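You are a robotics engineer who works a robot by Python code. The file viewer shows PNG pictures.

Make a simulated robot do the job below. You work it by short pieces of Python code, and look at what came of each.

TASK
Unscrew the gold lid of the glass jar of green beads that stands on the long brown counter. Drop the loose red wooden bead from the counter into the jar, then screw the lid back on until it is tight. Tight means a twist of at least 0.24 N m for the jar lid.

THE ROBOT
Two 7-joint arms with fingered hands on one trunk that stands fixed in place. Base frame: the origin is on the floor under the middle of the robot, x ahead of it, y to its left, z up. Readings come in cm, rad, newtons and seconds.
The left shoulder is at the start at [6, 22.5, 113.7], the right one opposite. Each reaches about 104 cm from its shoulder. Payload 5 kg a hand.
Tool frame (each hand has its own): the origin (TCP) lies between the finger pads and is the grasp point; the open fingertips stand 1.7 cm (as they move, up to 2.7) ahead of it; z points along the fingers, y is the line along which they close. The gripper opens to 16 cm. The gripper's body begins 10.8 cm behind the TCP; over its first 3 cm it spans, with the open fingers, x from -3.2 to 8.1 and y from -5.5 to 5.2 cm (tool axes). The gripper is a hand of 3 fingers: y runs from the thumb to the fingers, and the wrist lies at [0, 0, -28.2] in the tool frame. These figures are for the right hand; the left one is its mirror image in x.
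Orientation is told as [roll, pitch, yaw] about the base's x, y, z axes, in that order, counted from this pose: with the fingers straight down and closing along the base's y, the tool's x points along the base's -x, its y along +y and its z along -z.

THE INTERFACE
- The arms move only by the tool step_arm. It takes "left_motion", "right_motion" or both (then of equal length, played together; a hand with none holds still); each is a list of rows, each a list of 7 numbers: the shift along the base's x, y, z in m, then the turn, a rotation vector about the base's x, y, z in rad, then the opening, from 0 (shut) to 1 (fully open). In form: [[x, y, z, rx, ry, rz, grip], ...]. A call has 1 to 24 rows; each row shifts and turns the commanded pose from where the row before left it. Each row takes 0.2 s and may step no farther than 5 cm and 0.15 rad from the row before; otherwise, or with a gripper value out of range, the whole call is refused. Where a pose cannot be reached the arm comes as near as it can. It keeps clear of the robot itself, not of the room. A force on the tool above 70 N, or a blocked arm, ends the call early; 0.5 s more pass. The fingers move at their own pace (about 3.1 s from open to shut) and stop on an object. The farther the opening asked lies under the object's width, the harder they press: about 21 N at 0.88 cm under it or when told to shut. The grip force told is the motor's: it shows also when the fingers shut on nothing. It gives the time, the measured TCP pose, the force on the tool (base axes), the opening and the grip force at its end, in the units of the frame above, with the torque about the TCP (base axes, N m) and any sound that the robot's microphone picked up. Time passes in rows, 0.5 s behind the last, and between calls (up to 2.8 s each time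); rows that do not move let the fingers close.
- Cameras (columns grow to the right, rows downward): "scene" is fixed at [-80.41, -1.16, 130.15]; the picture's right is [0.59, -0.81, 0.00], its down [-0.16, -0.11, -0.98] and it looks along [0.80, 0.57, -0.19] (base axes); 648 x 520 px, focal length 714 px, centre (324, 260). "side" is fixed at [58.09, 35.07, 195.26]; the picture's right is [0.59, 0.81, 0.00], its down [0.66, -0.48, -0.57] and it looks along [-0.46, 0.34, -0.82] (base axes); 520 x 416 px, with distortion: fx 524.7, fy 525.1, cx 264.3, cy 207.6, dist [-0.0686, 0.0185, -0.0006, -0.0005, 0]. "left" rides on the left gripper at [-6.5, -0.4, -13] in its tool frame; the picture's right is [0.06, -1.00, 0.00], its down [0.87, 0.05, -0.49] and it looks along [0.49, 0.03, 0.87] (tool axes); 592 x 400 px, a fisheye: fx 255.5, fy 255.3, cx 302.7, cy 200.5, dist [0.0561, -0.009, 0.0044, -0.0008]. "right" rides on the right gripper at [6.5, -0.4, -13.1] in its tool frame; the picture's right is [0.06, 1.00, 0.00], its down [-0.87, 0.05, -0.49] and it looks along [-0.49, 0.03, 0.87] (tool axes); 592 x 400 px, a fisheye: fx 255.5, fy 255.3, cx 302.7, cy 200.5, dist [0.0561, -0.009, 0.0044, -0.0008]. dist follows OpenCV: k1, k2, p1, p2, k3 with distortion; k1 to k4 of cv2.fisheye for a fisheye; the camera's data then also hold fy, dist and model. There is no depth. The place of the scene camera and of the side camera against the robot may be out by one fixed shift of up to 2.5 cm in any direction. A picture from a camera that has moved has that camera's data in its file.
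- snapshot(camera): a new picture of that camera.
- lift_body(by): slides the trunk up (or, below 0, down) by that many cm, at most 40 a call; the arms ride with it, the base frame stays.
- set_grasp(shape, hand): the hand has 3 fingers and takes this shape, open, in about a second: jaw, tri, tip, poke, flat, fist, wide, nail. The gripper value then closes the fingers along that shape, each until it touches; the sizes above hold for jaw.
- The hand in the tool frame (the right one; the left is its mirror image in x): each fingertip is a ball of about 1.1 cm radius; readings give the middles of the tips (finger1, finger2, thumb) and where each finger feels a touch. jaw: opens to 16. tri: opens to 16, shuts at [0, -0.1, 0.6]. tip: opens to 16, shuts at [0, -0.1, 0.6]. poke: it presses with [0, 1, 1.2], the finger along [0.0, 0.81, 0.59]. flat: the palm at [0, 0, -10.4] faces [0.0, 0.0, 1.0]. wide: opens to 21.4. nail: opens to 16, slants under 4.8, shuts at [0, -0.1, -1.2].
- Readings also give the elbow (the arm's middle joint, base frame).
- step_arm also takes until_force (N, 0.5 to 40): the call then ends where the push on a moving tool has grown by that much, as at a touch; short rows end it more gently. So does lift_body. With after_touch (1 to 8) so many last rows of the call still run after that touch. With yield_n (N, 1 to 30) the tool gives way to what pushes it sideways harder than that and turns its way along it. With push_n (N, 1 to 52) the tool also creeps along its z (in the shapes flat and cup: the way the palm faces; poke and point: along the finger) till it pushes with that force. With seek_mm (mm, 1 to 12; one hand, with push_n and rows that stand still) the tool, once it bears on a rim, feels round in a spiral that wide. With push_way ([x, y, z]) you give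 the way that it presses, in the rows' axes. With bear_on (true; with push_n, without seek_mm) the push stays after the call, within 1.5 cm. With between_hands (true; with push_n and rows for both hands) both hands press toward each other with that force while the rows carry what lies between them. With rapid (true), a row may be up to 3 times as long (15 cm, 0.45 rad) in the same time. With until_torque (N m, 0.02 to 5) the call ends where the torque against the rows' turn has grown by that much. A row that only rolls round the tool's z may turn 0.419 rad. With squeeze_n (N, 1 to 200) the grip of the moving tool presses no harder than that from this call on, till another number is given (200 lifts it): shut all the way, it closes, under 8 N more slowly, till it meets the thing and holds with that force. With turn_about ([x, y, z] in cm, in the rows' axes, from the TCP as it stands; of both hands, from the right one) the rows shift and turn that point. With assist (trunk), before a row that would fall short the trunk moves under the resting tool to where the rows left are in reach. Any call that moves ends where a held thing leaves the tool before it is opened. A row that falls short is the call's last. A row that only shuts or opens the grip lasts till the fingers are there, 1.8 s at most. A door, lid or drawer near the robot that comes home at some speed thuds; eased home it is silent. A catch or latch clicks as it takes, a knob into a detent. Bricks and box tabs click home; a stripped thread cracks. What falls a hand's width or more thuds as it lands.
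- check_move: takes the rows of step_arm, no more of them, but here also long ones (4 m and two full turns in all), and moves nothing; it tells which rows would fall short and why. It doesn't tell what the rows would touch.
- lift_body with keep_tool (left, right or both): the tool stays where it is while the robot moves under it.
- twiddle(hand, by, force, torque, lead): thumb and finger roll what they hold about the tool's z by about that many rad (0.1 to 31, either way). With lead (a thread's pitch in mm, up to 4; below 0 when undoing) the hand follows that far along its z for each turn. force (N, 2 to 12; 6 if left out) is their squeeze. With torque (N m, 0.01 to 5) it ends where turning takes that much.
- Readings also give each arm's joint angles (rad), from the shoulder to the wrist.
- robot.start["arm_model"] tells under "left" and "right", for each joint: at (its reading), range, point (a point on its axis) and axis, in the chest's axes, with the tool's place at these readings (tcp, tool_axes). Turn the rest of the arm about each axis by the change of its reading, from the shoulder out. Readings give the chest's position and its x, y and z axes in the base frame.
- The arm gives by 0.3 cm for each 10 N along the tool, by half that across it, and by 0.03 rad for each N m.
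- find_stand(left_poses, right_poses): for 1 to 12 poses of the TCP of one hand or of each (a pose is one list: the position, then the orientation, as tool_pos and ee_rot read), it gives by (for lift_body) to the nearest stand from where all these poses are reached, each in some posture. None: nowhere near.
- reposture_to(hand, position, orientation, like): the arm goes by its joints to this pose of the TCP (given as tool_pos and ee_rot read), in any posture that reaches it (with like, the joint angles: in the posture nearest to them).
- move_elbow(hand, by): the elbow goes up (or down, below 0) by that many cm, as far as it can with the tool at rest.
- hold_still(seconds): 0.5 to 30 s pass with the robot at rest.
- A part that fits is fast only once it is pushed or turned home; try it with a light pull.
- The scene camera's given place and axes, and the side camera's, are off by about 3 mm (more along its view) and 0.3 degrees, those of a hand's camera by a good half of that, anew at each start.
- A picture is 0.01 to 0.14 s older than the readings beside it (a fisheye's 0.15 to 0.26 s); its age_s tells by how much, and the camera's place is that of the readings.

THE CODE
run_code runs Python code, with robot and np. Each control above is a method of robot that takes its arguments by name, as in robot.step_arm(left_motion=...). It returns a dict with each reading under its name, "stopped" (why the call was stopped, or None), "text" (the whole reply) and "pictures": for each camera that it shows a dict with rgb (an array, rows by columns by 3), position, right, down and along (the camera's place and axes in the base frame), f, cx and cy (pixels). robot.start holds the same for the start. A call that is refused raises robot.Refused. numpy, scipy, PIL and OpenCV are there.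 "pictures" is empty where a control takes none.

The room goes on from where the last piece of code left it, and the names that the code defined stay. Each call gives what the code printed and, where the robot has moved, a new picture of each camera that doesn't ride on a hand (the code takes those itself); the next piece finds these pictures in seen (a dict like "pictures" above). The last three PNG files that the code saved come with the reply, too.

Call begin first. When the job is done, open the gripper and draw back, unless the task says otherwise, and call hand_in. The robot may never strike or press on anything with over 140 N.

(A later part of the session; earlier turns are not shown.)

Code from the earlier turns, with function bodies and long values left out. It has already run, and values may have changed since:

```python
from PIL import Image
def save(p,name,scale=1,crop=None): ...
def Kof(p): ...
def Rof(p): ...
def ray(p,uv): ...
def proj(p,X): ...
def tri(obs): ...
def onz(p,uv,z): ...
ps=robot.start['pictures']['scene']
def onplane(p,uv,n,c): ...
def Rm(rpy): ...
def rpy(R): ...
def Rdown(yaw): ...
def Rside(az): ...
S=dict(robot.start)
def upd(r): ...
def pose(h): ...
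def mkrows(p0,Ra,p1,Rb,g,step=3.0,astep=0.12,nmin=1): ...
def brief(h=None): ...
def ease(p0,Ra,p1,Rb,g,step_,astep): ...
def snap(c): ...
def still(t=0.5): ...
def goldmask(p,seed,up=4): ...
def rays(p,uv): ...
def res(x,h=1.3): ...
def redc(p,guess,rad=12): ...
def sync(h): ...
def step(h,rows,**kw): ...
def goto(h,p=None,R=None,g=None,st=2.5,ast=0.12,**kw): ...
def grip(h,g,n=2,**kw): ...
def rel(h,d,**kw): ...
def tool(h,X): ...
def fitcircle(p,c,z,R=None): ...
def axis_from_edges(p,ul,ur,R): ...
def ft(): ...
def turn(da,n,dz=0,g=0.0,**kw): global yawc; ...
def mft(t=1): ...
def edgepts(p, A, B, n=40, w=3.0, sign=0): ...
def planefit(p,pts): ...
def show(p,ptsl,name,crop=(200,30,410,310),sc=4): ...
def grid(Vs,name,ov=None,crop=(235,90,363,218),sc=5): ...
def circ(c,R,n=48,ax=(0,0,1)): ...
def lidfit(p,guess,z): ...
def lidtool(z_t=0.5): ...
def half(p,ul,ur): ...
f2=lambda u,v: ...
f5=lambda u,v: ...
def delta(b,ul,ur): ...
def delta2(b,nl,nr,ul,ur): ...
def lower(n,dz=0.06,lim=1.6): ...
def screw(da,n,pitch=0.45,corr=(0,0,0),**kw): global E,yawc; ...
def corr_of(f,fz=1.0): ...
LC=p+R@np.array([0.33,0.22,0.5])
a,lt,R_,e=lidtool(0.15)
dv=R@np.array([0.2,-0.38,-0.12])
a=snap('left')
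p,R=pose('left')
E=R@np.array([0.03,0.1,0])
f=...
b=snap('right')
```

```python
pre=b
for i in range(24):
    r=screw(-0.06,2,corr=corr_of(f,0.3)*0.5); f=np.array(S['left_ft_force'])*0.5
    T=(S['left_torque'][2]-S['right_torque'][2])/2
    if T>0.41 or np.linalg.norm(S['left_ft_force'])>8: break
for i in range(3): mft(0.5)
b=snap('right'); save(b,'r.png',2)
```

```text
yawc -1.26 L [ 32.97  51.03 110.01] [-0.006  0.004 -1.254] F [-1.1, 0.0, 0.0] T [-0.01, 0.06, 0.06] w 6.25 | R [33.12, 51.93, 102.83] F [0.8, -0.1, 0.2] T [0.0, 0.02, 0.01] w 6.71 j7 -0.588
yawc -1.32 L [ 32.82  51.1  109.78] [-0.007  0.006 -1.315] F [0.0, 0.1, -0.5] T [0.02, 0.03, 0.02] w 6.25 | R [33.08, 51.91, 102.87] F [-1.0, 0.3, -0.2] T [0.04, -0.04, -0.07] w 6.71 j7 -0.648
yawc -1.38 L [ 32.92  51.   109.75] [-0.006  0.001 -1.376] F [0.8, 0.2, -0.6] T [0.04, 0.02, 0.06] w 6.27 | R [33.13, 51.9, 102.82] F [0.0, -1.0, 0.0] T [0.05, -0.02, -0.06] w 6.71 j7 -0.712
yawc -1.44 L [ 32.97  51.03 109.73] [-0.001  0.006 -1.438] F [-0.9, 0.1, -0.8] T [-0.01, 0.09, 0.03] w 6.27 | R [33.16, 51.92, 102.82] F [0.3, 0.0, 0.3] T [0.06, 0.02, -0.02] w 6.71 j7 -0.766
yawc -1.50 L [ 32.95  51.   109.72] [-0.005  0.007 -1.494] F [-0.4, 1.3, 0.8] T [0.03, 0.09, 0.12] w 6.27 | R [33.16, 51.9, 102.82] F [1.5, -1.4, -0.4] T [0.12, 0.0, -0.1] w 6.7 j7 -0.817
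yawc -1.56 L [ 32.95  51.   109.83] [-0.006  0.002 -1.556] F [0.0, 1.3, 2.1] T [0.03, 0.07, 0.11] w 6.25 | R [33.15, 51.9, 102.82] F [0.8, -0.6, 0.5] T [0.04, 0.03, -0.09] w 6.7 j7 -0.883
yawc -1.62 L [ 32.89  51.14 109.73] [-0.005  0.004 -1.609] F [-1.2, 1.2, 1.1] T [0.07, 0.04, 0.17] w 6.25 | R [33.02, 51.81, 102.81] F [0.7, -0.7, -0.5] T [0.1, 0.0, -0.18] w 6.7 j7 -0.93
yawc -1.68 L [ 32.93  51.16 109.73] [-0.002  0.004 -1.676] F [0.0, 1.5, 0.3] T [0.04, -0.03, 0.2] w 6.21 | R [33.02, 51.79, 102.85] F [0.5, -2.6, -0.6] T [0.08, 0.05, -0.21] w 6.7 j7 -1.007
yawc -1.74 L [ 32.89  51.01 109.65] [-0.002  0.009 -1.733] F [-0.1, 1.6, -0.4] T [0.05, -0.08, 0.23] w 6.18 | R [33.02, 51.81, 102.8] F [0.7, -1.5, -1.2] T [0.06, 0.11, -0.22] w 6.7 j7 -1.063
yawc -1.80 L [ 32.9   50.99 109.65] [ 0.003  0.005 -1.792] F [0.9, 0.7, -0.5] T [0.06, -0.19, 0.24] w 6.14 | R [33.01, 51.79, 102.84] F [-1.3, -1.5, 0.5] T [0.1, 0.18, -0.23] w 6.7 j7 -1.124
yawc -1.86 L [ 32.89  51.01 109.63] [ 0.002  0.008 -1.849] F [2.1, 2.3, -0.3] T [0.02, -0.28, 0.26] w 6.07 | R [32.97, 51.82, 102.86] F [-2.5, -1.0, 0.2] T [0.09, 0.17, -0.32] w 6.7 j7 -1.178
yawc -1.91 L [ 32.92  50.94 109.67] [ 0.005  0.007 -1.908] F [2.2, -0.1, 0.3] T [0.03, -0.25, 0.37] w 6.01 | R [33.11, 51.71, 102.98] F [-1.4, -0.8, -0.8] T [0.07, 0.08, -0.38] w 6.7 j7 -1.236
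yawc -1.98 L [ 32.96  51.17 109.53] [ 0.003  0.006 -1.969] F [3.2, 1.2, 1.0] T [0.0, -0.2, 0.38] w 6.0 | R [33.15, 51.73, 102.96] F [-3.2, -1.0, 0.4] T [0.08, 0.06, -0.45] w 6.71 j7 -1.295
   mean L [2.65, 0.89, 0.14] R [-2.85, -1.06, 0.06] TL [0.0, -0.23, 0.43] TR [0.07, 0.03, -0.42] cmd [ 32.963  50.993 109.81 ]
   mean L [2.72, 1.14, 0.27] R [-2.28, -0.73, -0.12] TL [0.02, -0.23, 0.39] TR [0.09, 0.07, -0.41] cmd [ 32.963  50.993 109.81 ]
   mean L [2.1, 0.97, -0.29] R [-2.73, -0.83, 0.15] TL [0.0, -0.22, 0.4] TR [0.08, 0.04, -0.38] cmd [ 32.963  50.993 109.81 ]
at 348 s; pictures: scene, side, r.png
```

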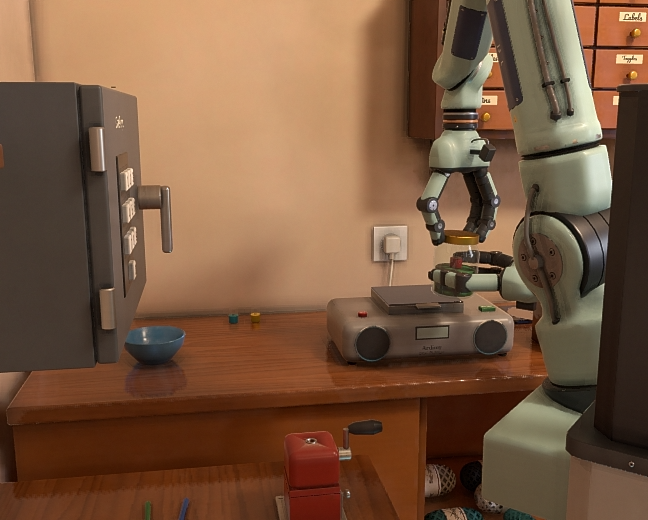

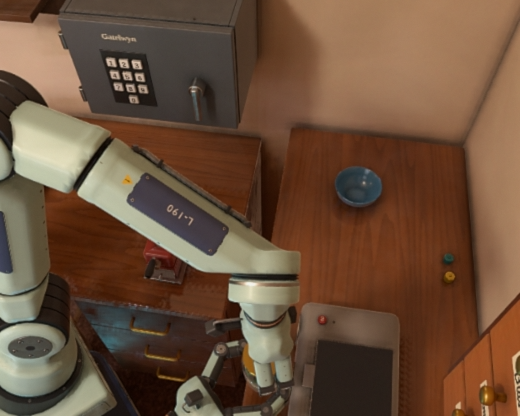

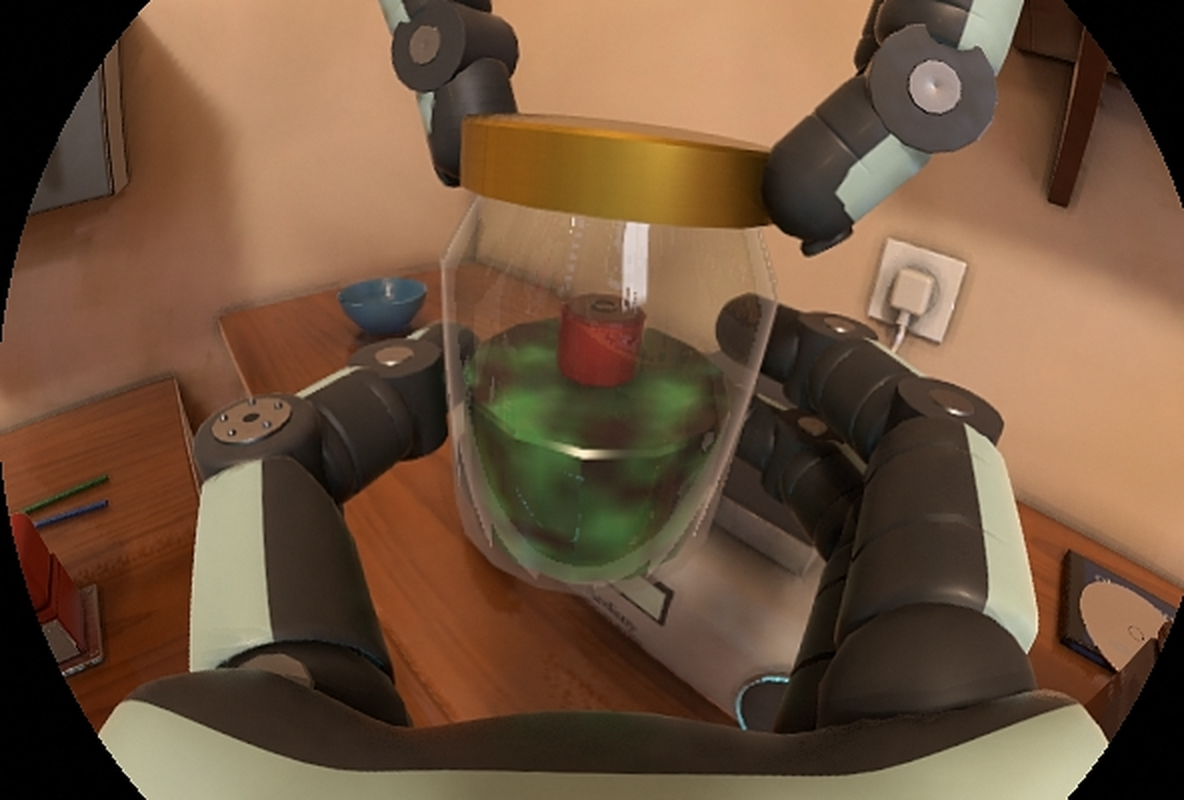

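```python
print(S['left_fingertips'],S['left_touch'])
step('left',[[0,0,0,0,0,0,g] for g in (0.36,0.40,0.44,0.5,0.6)]); sync('left'); mft(); brief()
p,R=pose('left'); goto('left',p+[0,0,3],Rdown(-2.0),g=0.6,st=1); still()
b=snap('right'); a=snap('left'); c=snap('scene')
show(b,[],'r.png'); save(a,'l.png',4,(150,70,450,290)); save(c,'a.png',8,(400,190,520,310))
```

```text
[[-1.52, 4.27, 0.65], [1.55, 4.01, 0.55], [0.05, -4.06, 0.54]] [[-1.41, 3.61, 0.42], [0.99, 3.48, 0.64], [-0.09, -3.19, 0.08]]
   mean L [-0.25, 0.03, -0.23] R [0.0, -0.14, 0.15] TL [-0.01, 0.01, -0.01] TR [0.01, -0.02, -0.01] cmd [ 33.02  51.15 109.75]
left t 351.3 pos [33.02, 51.15, 109.75] rot [-0.001, 0.002, -1.978] F [-0.1, 0.2, 0.4] T [-0.01, 0.01, -0.01] w 9.43 gf 0.1 j [1.14, -0.164, 0.469, 2.056, -0.567, 1.201, -1.304]
right t 351.3 pos [33.05, 51.92, 102.82] rot [1.623, 1.538, 0.056] F [0.1, -0.2, 0.9] T [0.01, -0.02, -0.01] w 6.71 gf 20.4 j [-0.087, 1.946, 1.223, 1.742, -0.023, -0.435, -0.119]
at 353 s; pictures: scene, side, r.png, l.png, a.png
```

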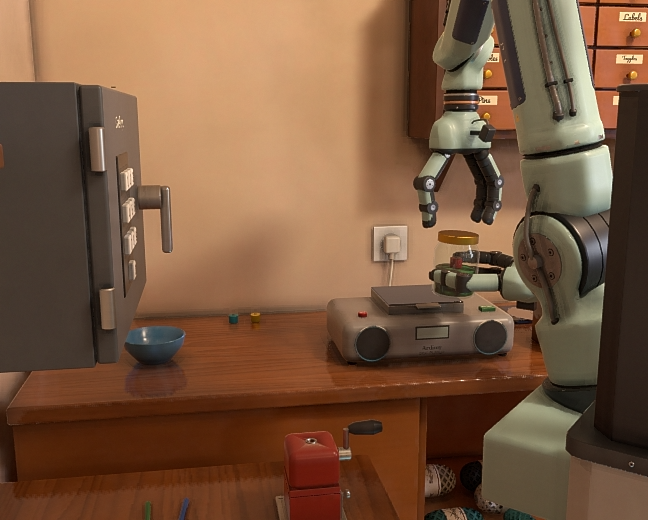

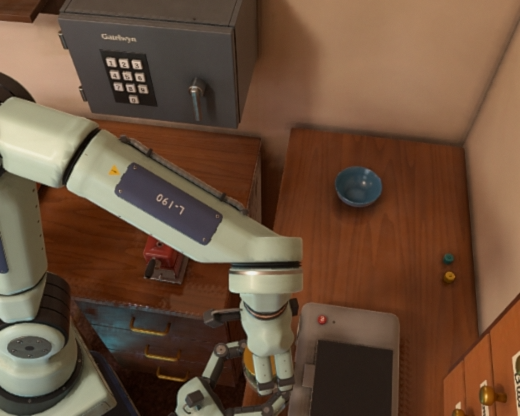

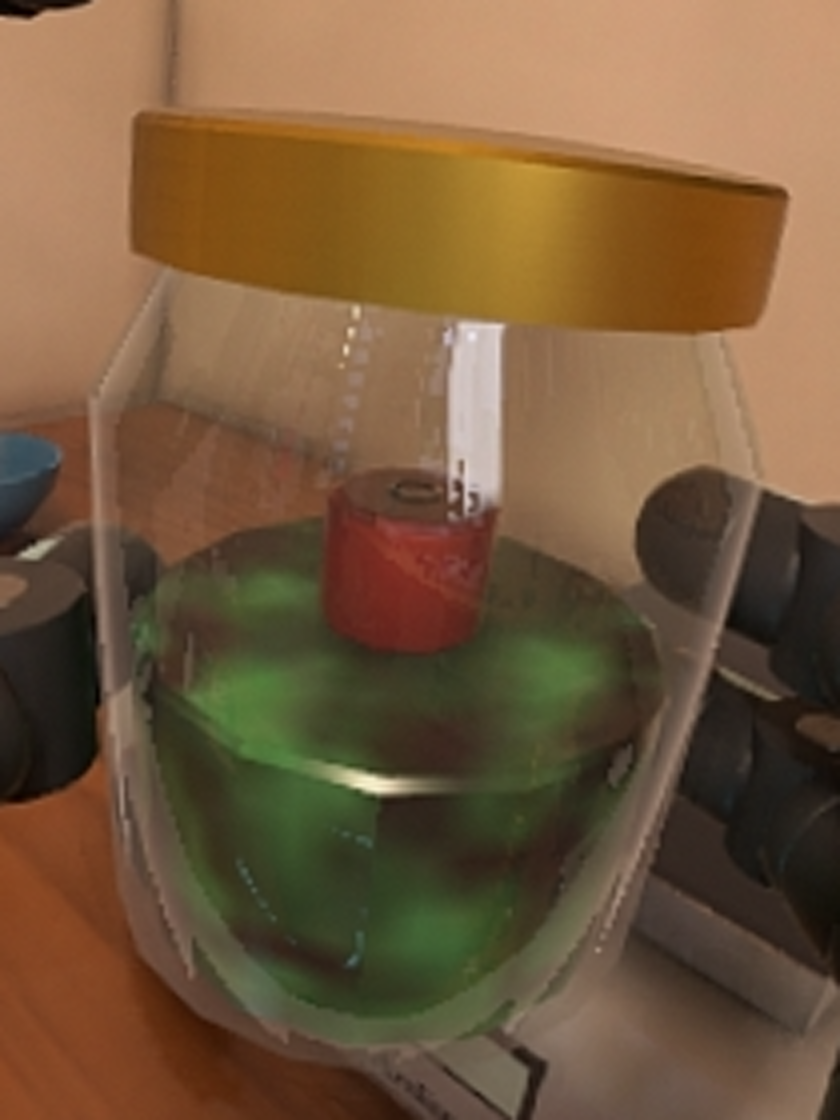

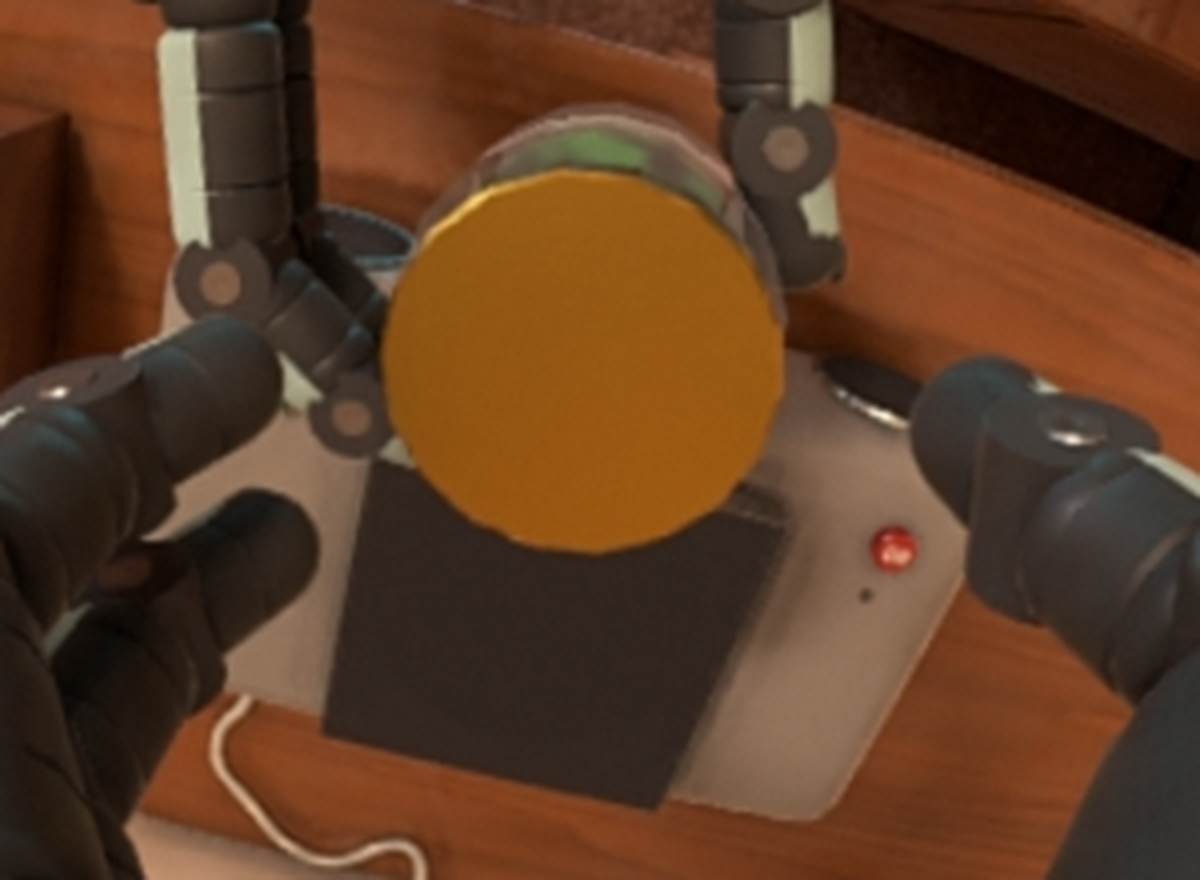

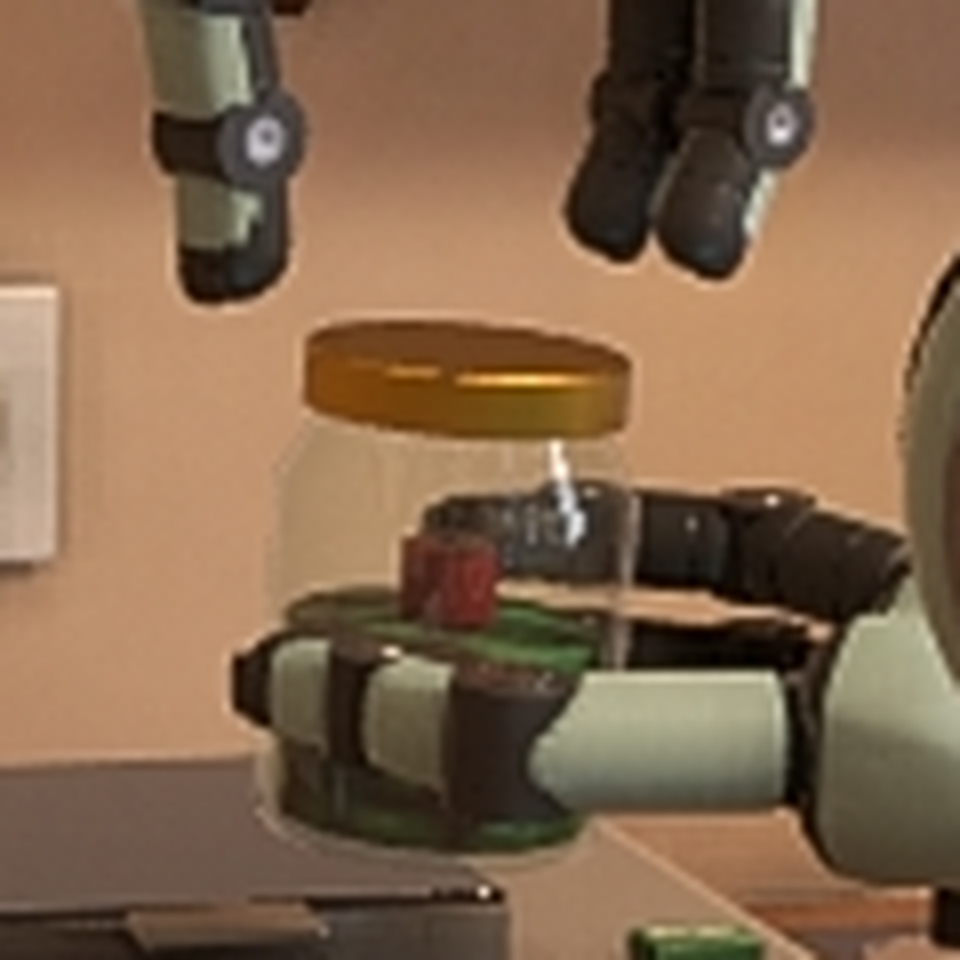

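```python
f4=lambda u,v:(200+u/4-.4,30+v/4-.4)
el=edgepts(b,f4(89,410),f4(101,690),w=1.5); er=edgepts(b,f4(757,500),f4(645,890),w=2); n1,e1=planefit(b,el); n2,e2=planefit(b,er)
ax=np.cross(n1,n2); ax/=np.linalg.norm(ax)*np.sign(ax[2]); print('by sides',ax,e1,e2)
n=np.cross(ray(b,f4(135,112))[1],ray(b,f4(789,192))[1]); n/=np.linalg.norm(n)*np.sign(n[2]); print('by lid ends',n)
nx,ny=n[0],n[1]-0.02
sync('right'); step('right',[[0,0,0,ny/4,-nx/4,0,0.0]]*4); still(); brief('right')
b=snap('right'); a=snap('left'); c=snap('scene')
show(b,[],'r.png'); save(a,'l.png',4,(150,70,450,290)); save(c,'a.png',8,(400,190,520,310))
x,e=lidfit(a,[33,51],109.7); print(x,e,tool('left',[x[0],x[1],109.7]))
```

```text
by sides [ 0.014 -0.039  0.999] 0.06637951528990965 0.1168462196583174
by lid ends [ 0.015 -0.019  1.   ]
right t 354.9 pos [33.09, 51.82, 102.67] rot [0.961, 1.512, -0.607] F [0.2, 0.3, -0.8] T [0.01, 0.02, 0.0] w 6.71 gf 21.0 j [-0.108, 1.894, 1.199, 1.751, 0.03, -0.456, -0.112]
[33.096 50.611  3.335] 0.045401683588938715 [-0.391  0.302  3.079]
at 355 s; pictures: scene, side, r.png, l.png, a.png
```

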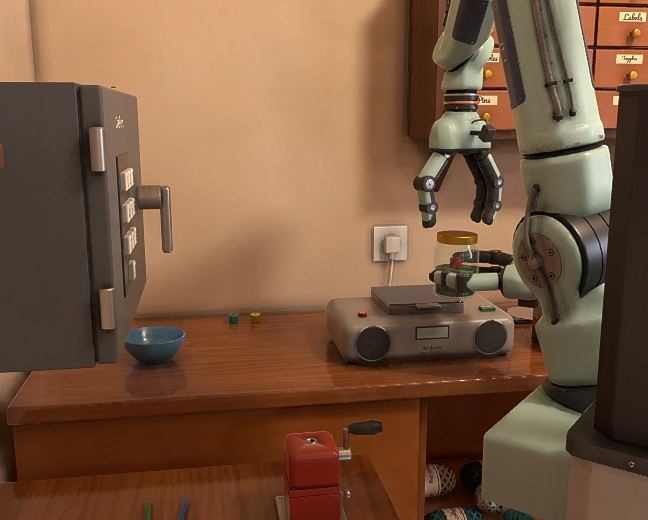

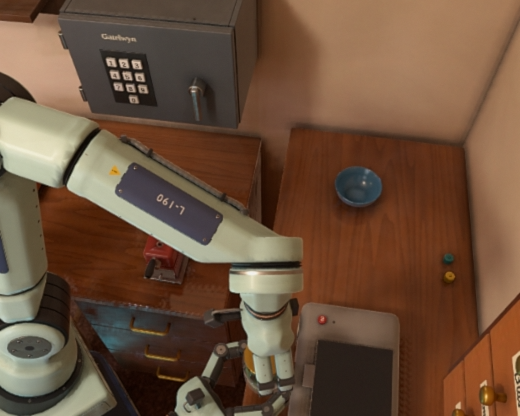

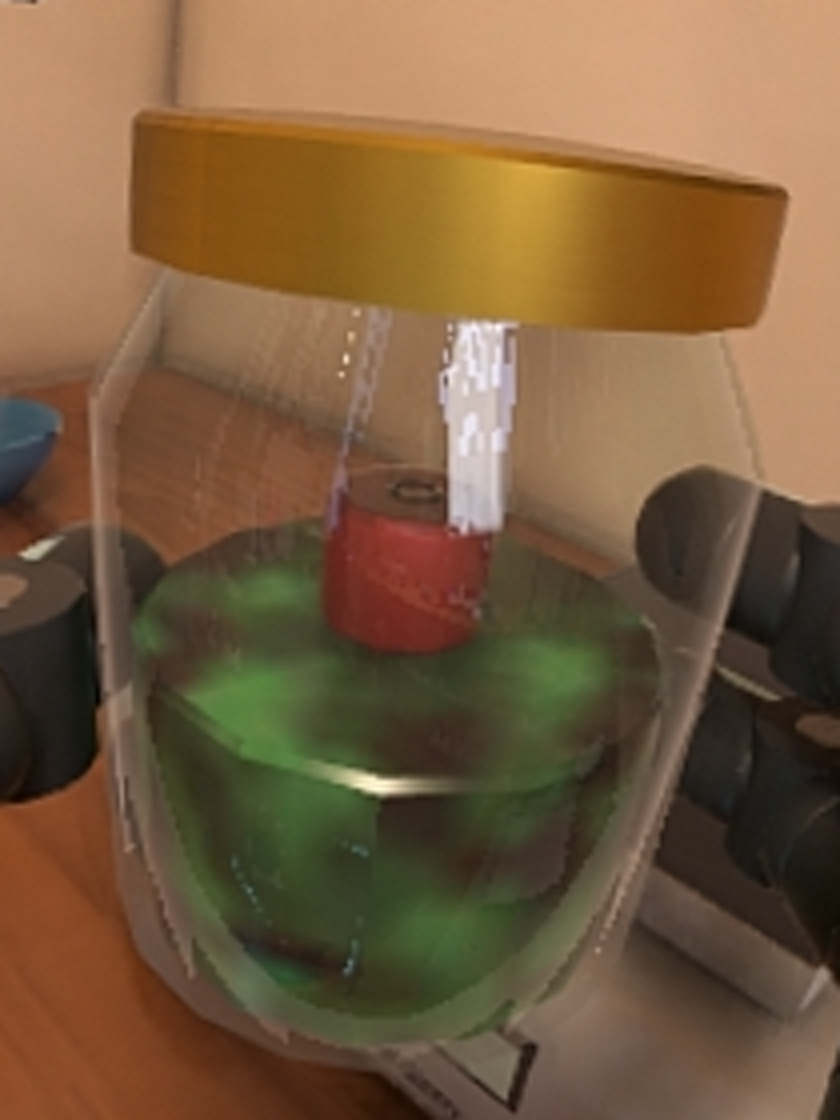

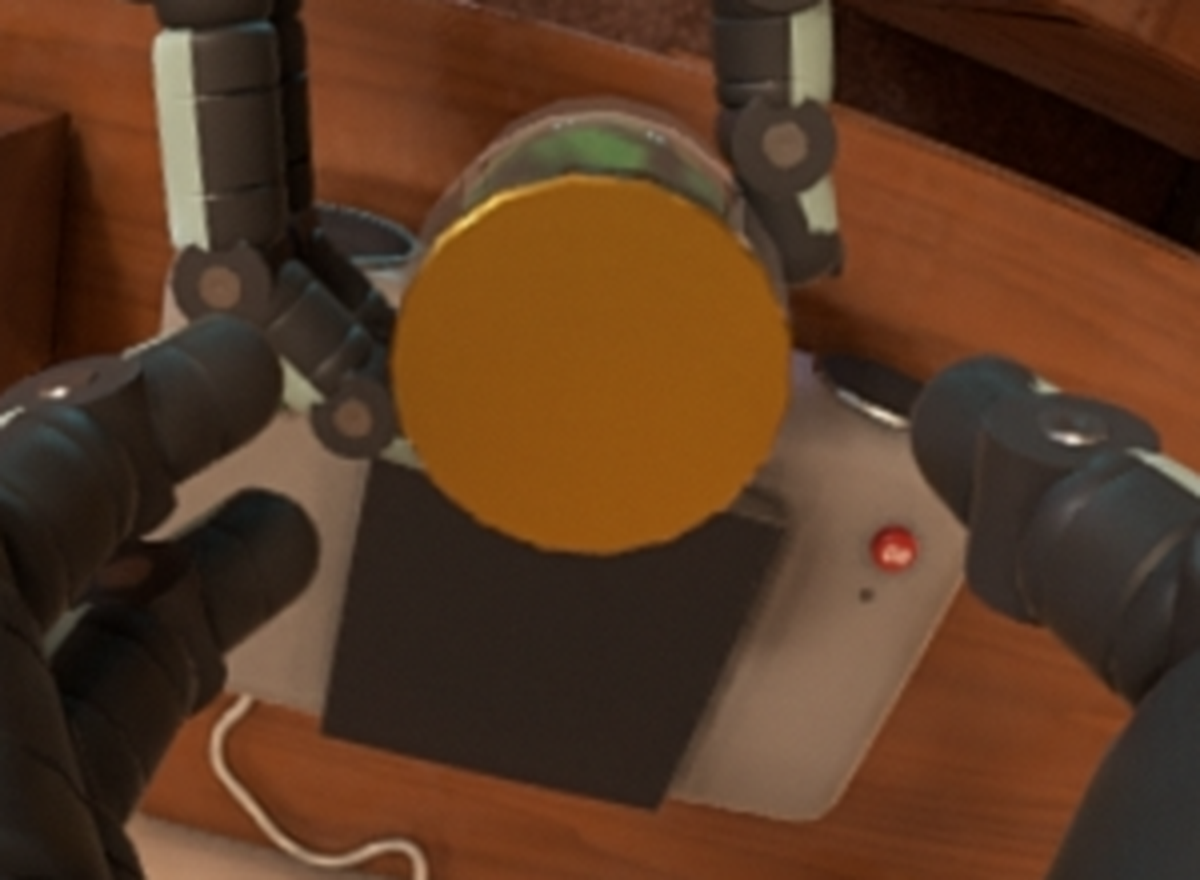

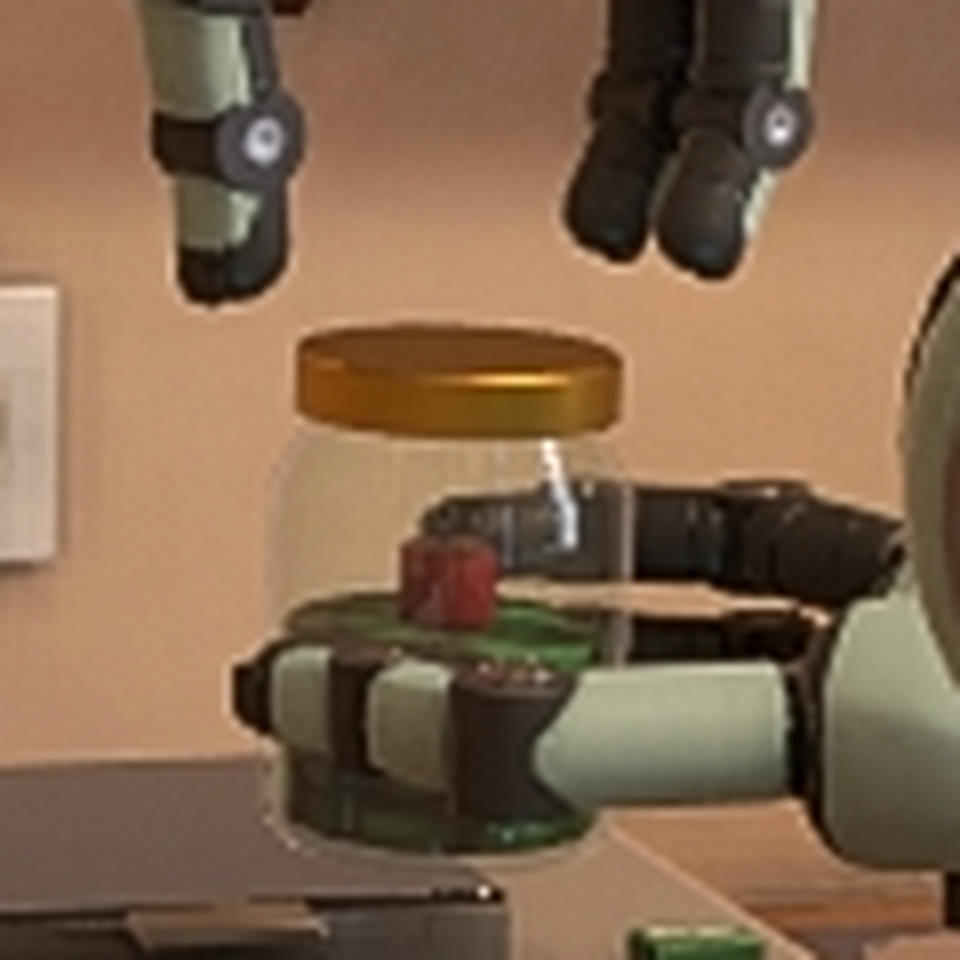

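```python
p,R=pose('left'); dv=R@np.array([-0.3,0.05,0])
rel('left',[dv[0],dv[1],0]); rel('left',[0,0,109.62-p[2]],st=0.8); still(); brief('left')
a,lt,R_,e=lidtool(0.12); print(lt,R_,e); save(a,'l.png',4,(150,70,450,290)); save(snap('right'),'r.png',2)
```

```text
left t 357.7 pos [32.94, 50.84, 109.61] rot [-0.002, 0.0, -2.0] F [0.2, 0.3, -0.6] T [0.02, -0.03, 0.01] w 9.43 gf 0.0 j [1.117, -0.164, 0.454, 2.061, -0.571, 1.201, -1.314]
[-0.09   0.191  0.12 ] 3.358454446619206 0.04351651605911167
at 358 s; pictures: scene, side, l.png, r.png
```

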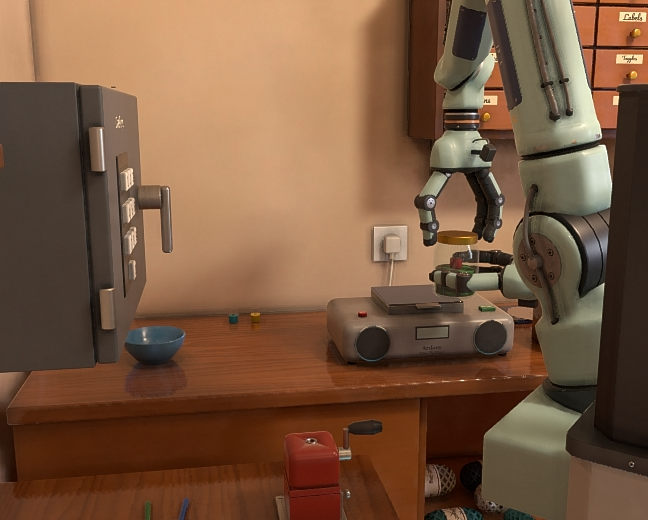

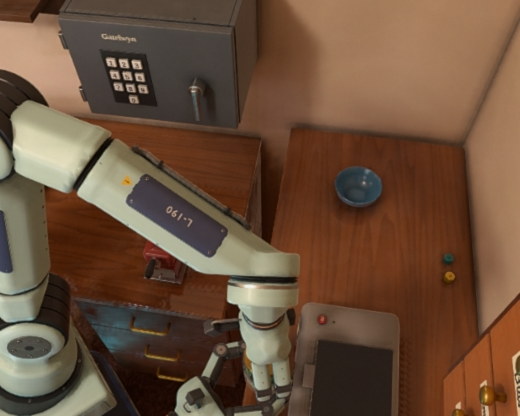

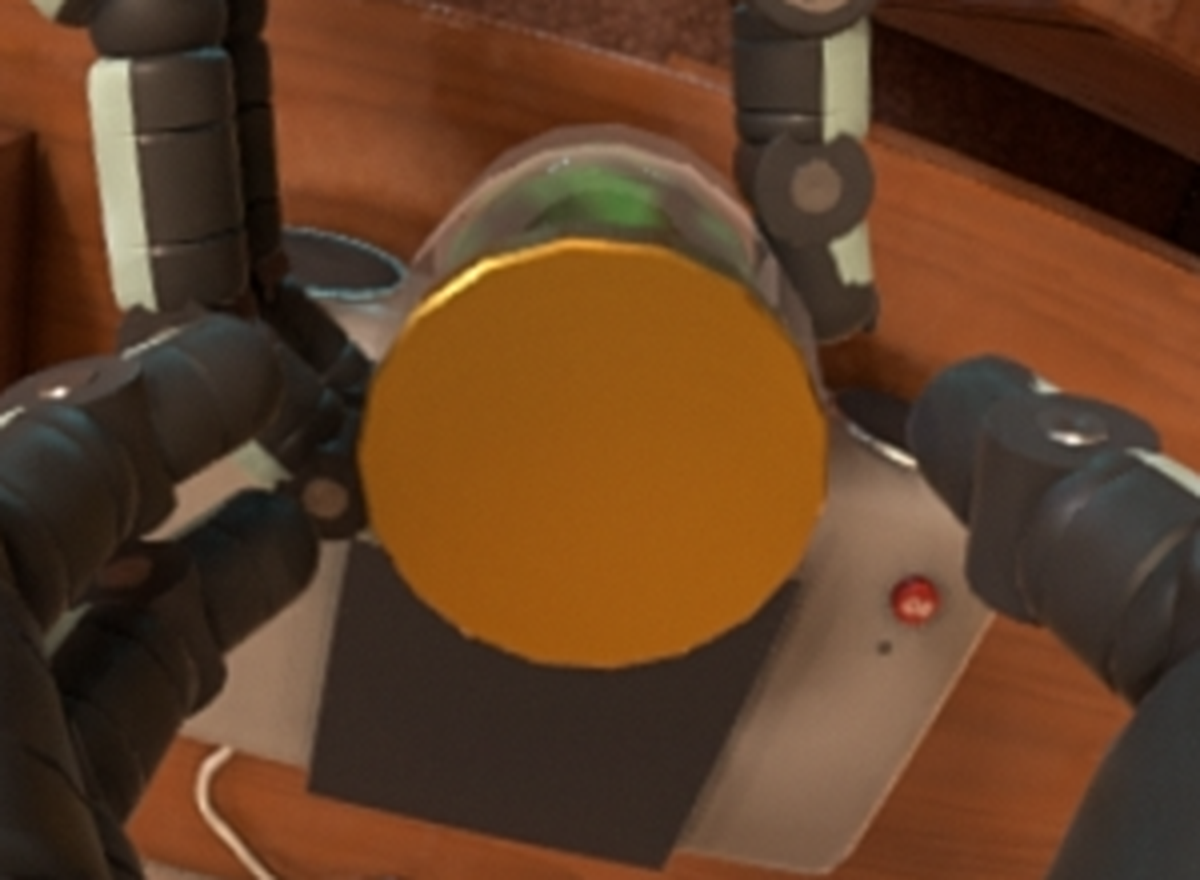

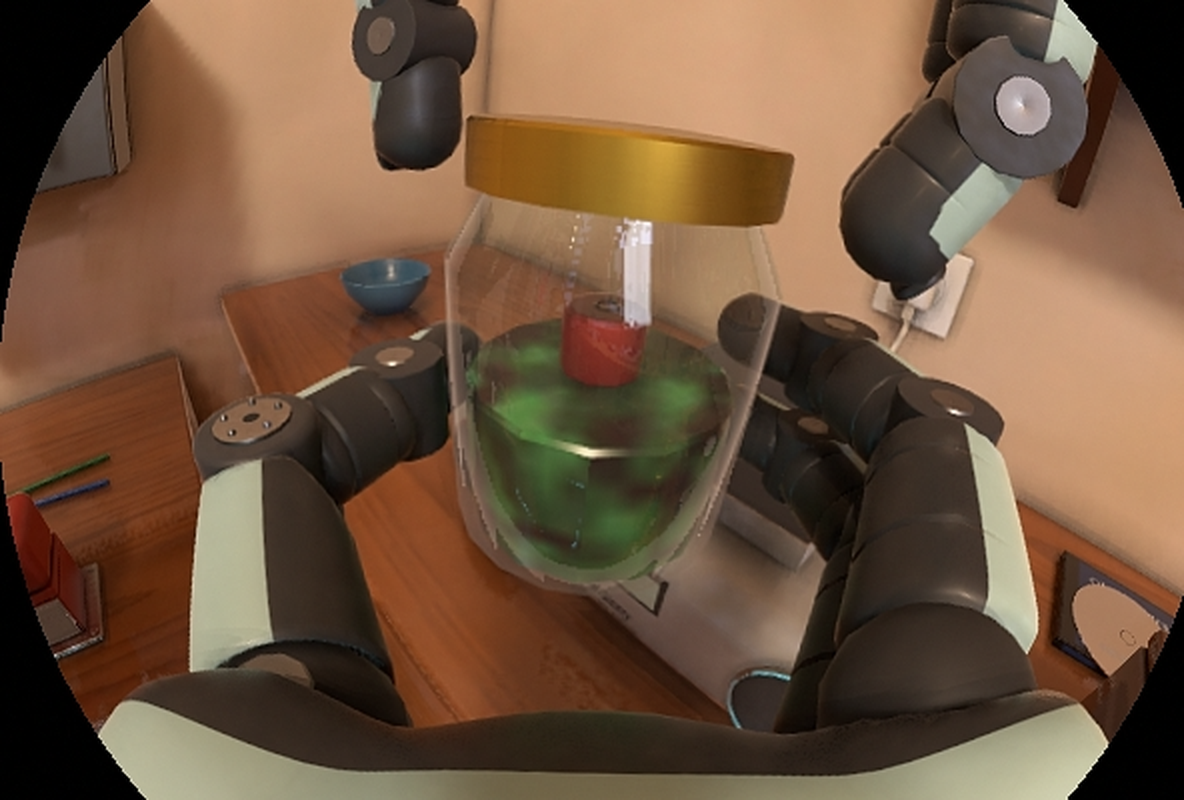

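```python
p,R=pose('left'); dv=R@np.array([0.12,-0.1,-0.08])
step('left',[list(dv/100)+[0,0,0,0.55]])
step('left',[[0,0,0,0,0,0,g] for g in (0.48,0.44,0.42,0.40,0.38,0.34,0.0,0.0)]); f=mft(); brief(); print(S['left_fingertips'],S['left_touch'])
assert S['left_finger_force']>18 and 6.1<S['left_gripper_width']<6.5
step('right',[[0,0,0,0,0,0,g] for g in (0.40,0.44,0.48,0.55,0.8)]); mft(); brief()
rel('right',[0,-10,0.5],st=1.5); rel('right',[2,-8,1],st=2); mft()
save(snap('right'),'r.png',2); save(snap('left'),'l.png',4,(150,70,450,290))
```

```text
mean L [0.54, -0.33, 0.02] R [-0.33, 0.31, 0.4] TL [-0.03, -0.04, -0.09] TR [0.05, 0.02, 0.06] cmd [ 32.9    51.007 109.67 ]
left t 361.6 pos [32.91, 50.93, 109.75] rot [-0.002, 0.001, -2.002] F [1.1, -0.8, -0.1] T [-0.03, -0.04, -0.09] w 6.2 gf 21.3 j [1.119, -0.164, 0.45, 2.058, -0.569, 1.204, -1.325]
right t 361.6 pos [33.08, 51.83, 102.7] rot [0.954, 1.515, -0.611] F [-0.3, 0.1, 0.1] T [0.05, 0.02, 0.06] w 6.71 gf 20.9 j [-0.108, 1.894, 1.199, 1.749, 0.03, -0.452, -0.112]
[[-1.51, 4.15, 0.66], [1.55, 4.17, 0.62], [0.02, -4.16, 0.43]] [[-1.04, 3.57, 0.58], [1.48, 3.61, 0.5], [-0.05, -3.31, 0.4]]
   mean L [-0.04, 0.25, -0.22] R [0.05, -0.09, -0.04] TL [0.0, 0.02, -0.02] TR [-0.02, -0.04, 0.02] cmd [ 32.9    51.007 109.67 ]
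left t 365.8 pos [32.9, 50.99, 109.66] rot [-0.004, 0.0, -2.0] F [-0.1, -0.3, -0.3] T [0.0, 0.02, -0.02] w 6.19 gf 21.4 j [1.119, -0.162, 0.45, 2.059, -0.572, 1.203, -1.319]
right t 365.8 pos [33.1, 51.88, 102.91] rot [0.951, 1.511, -0.617] F [0.3, -0.3, 1.1] T [-0.02, -0.04, 0.02] w 12.68 gf 0.1 j [-0.108, 1.892, 1.199, 1.751, 0.031, -0.456, -0.11]
   mean L [0.06, 0.11, 0.18] R [-0.02, -0.22, 0.17] TL [-0.01, 0.02, 0.0] TR [-0.01, 0.02, 0.06] cmd [ 32.9    51.007 109.67 ]
at 371 s; pictures: scene, side, r.png, l.png
```

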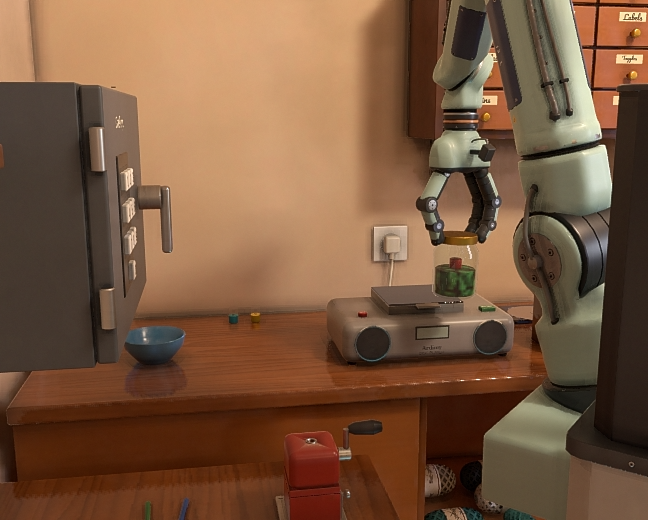

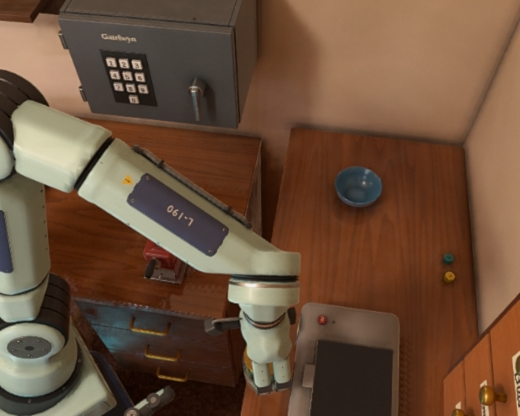

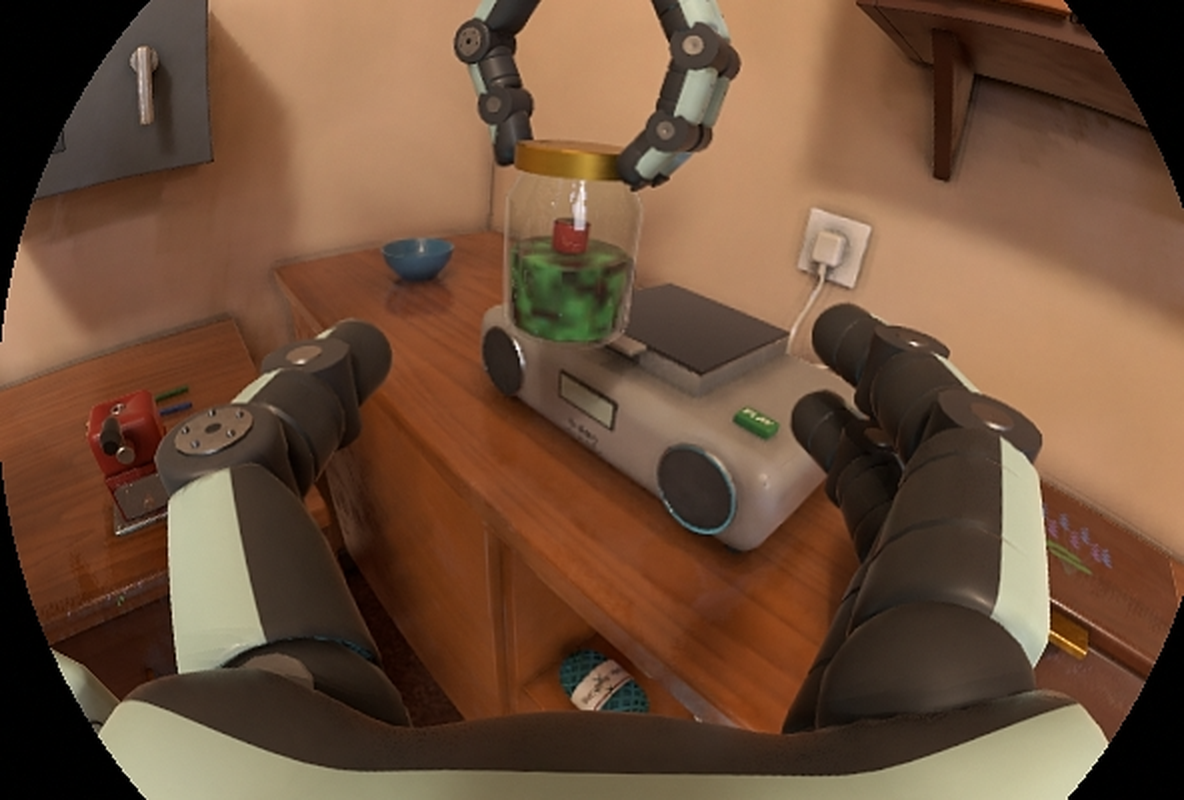

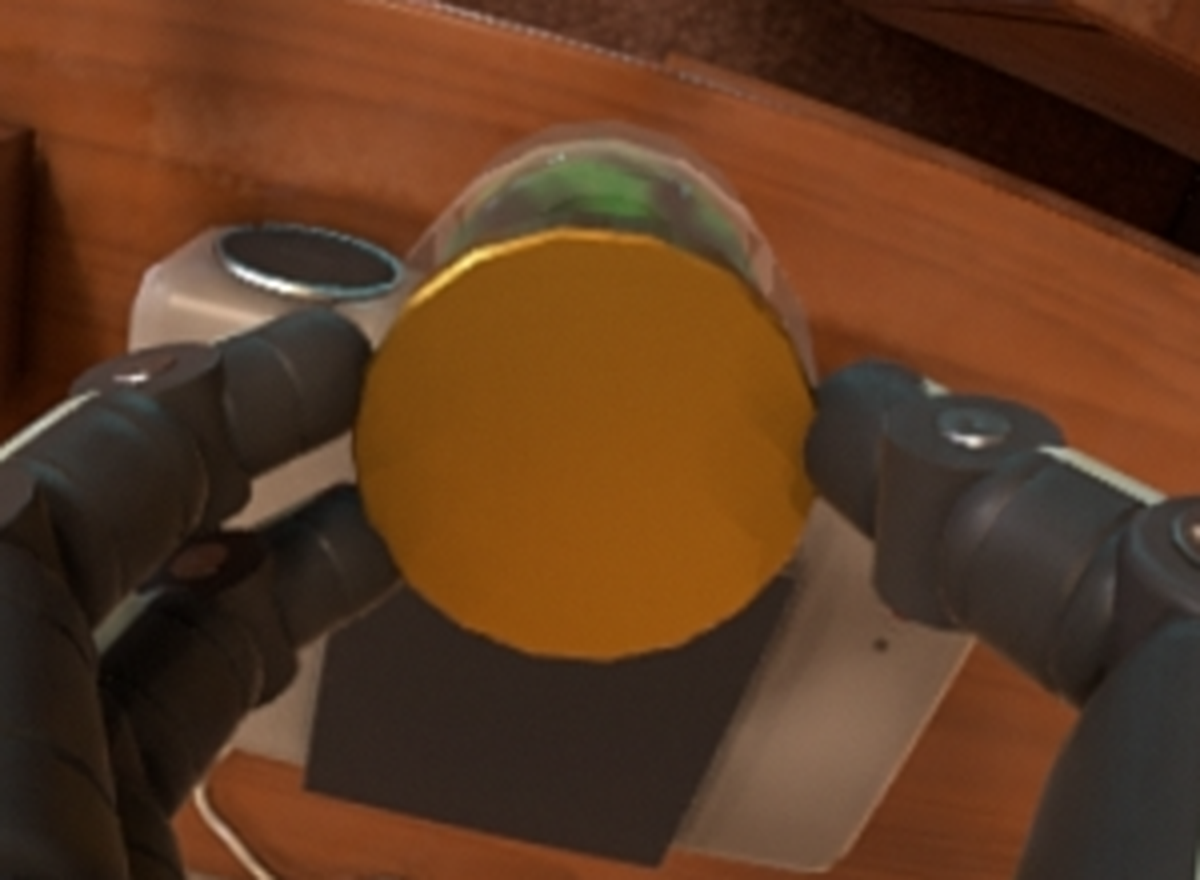

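```python
sync('left')
goto('left',[32.9,51,111],st=1)
goto('left',[18.25,89.35,109],Rdown(0.4),st=1.8,ast=0.1); brief('left')
goto('left',[18.25,89.35,96.6],st=1.5); mft(); brief('left')
c=snap('scene')
W=Image.new('RGB',(1400,840))
W.paste(Image.fromarray(ps['rgb']).crop((190,255,290,375)).resize((700,840),Image.LANCZOS),(0,0))
W.paste(Image.fromarray(c['rgb']).crop((190,255,290,375)).resize((700,840),Image.LANCZOS),(700,0)); W.save('a.png')
save(snap('right'),'r.png',8,(190,60,290,170))
```

```text
left t 378.1 pos [18.24, 89.24, 109.11] rot [0.002, 0.002, 0.401] F [-0.3, 1.0, -3.5] T [0.04, -0.04, -0.04] w 6.18 gf 21.0 j [1.388, 0.49, 0.077, 0.876, -0.651, 1.724, 0.113]
   mean L [-0.07, 0.32, -3.2] R [-0.02, 0.06, -0.01] TL [-0.02, 0.01, -0.02] TR [0.02, 0.03, -0.04] cmd [18.25 89.35 96.6 ]
left t 381.8 pos [18.1, 89.34, 96.52] rot [0.004, 0.003, 0.399] F [-0.2, 0.2, -3.3] T [-0.02, 0.01, -0.02] w 6.2 gf 21.1 j [1.433, 0.565, 0.122, 1.089, -0.545, 1.358, 0.286]
at 382 s; pictures: scene, side, a.png, r.png
```

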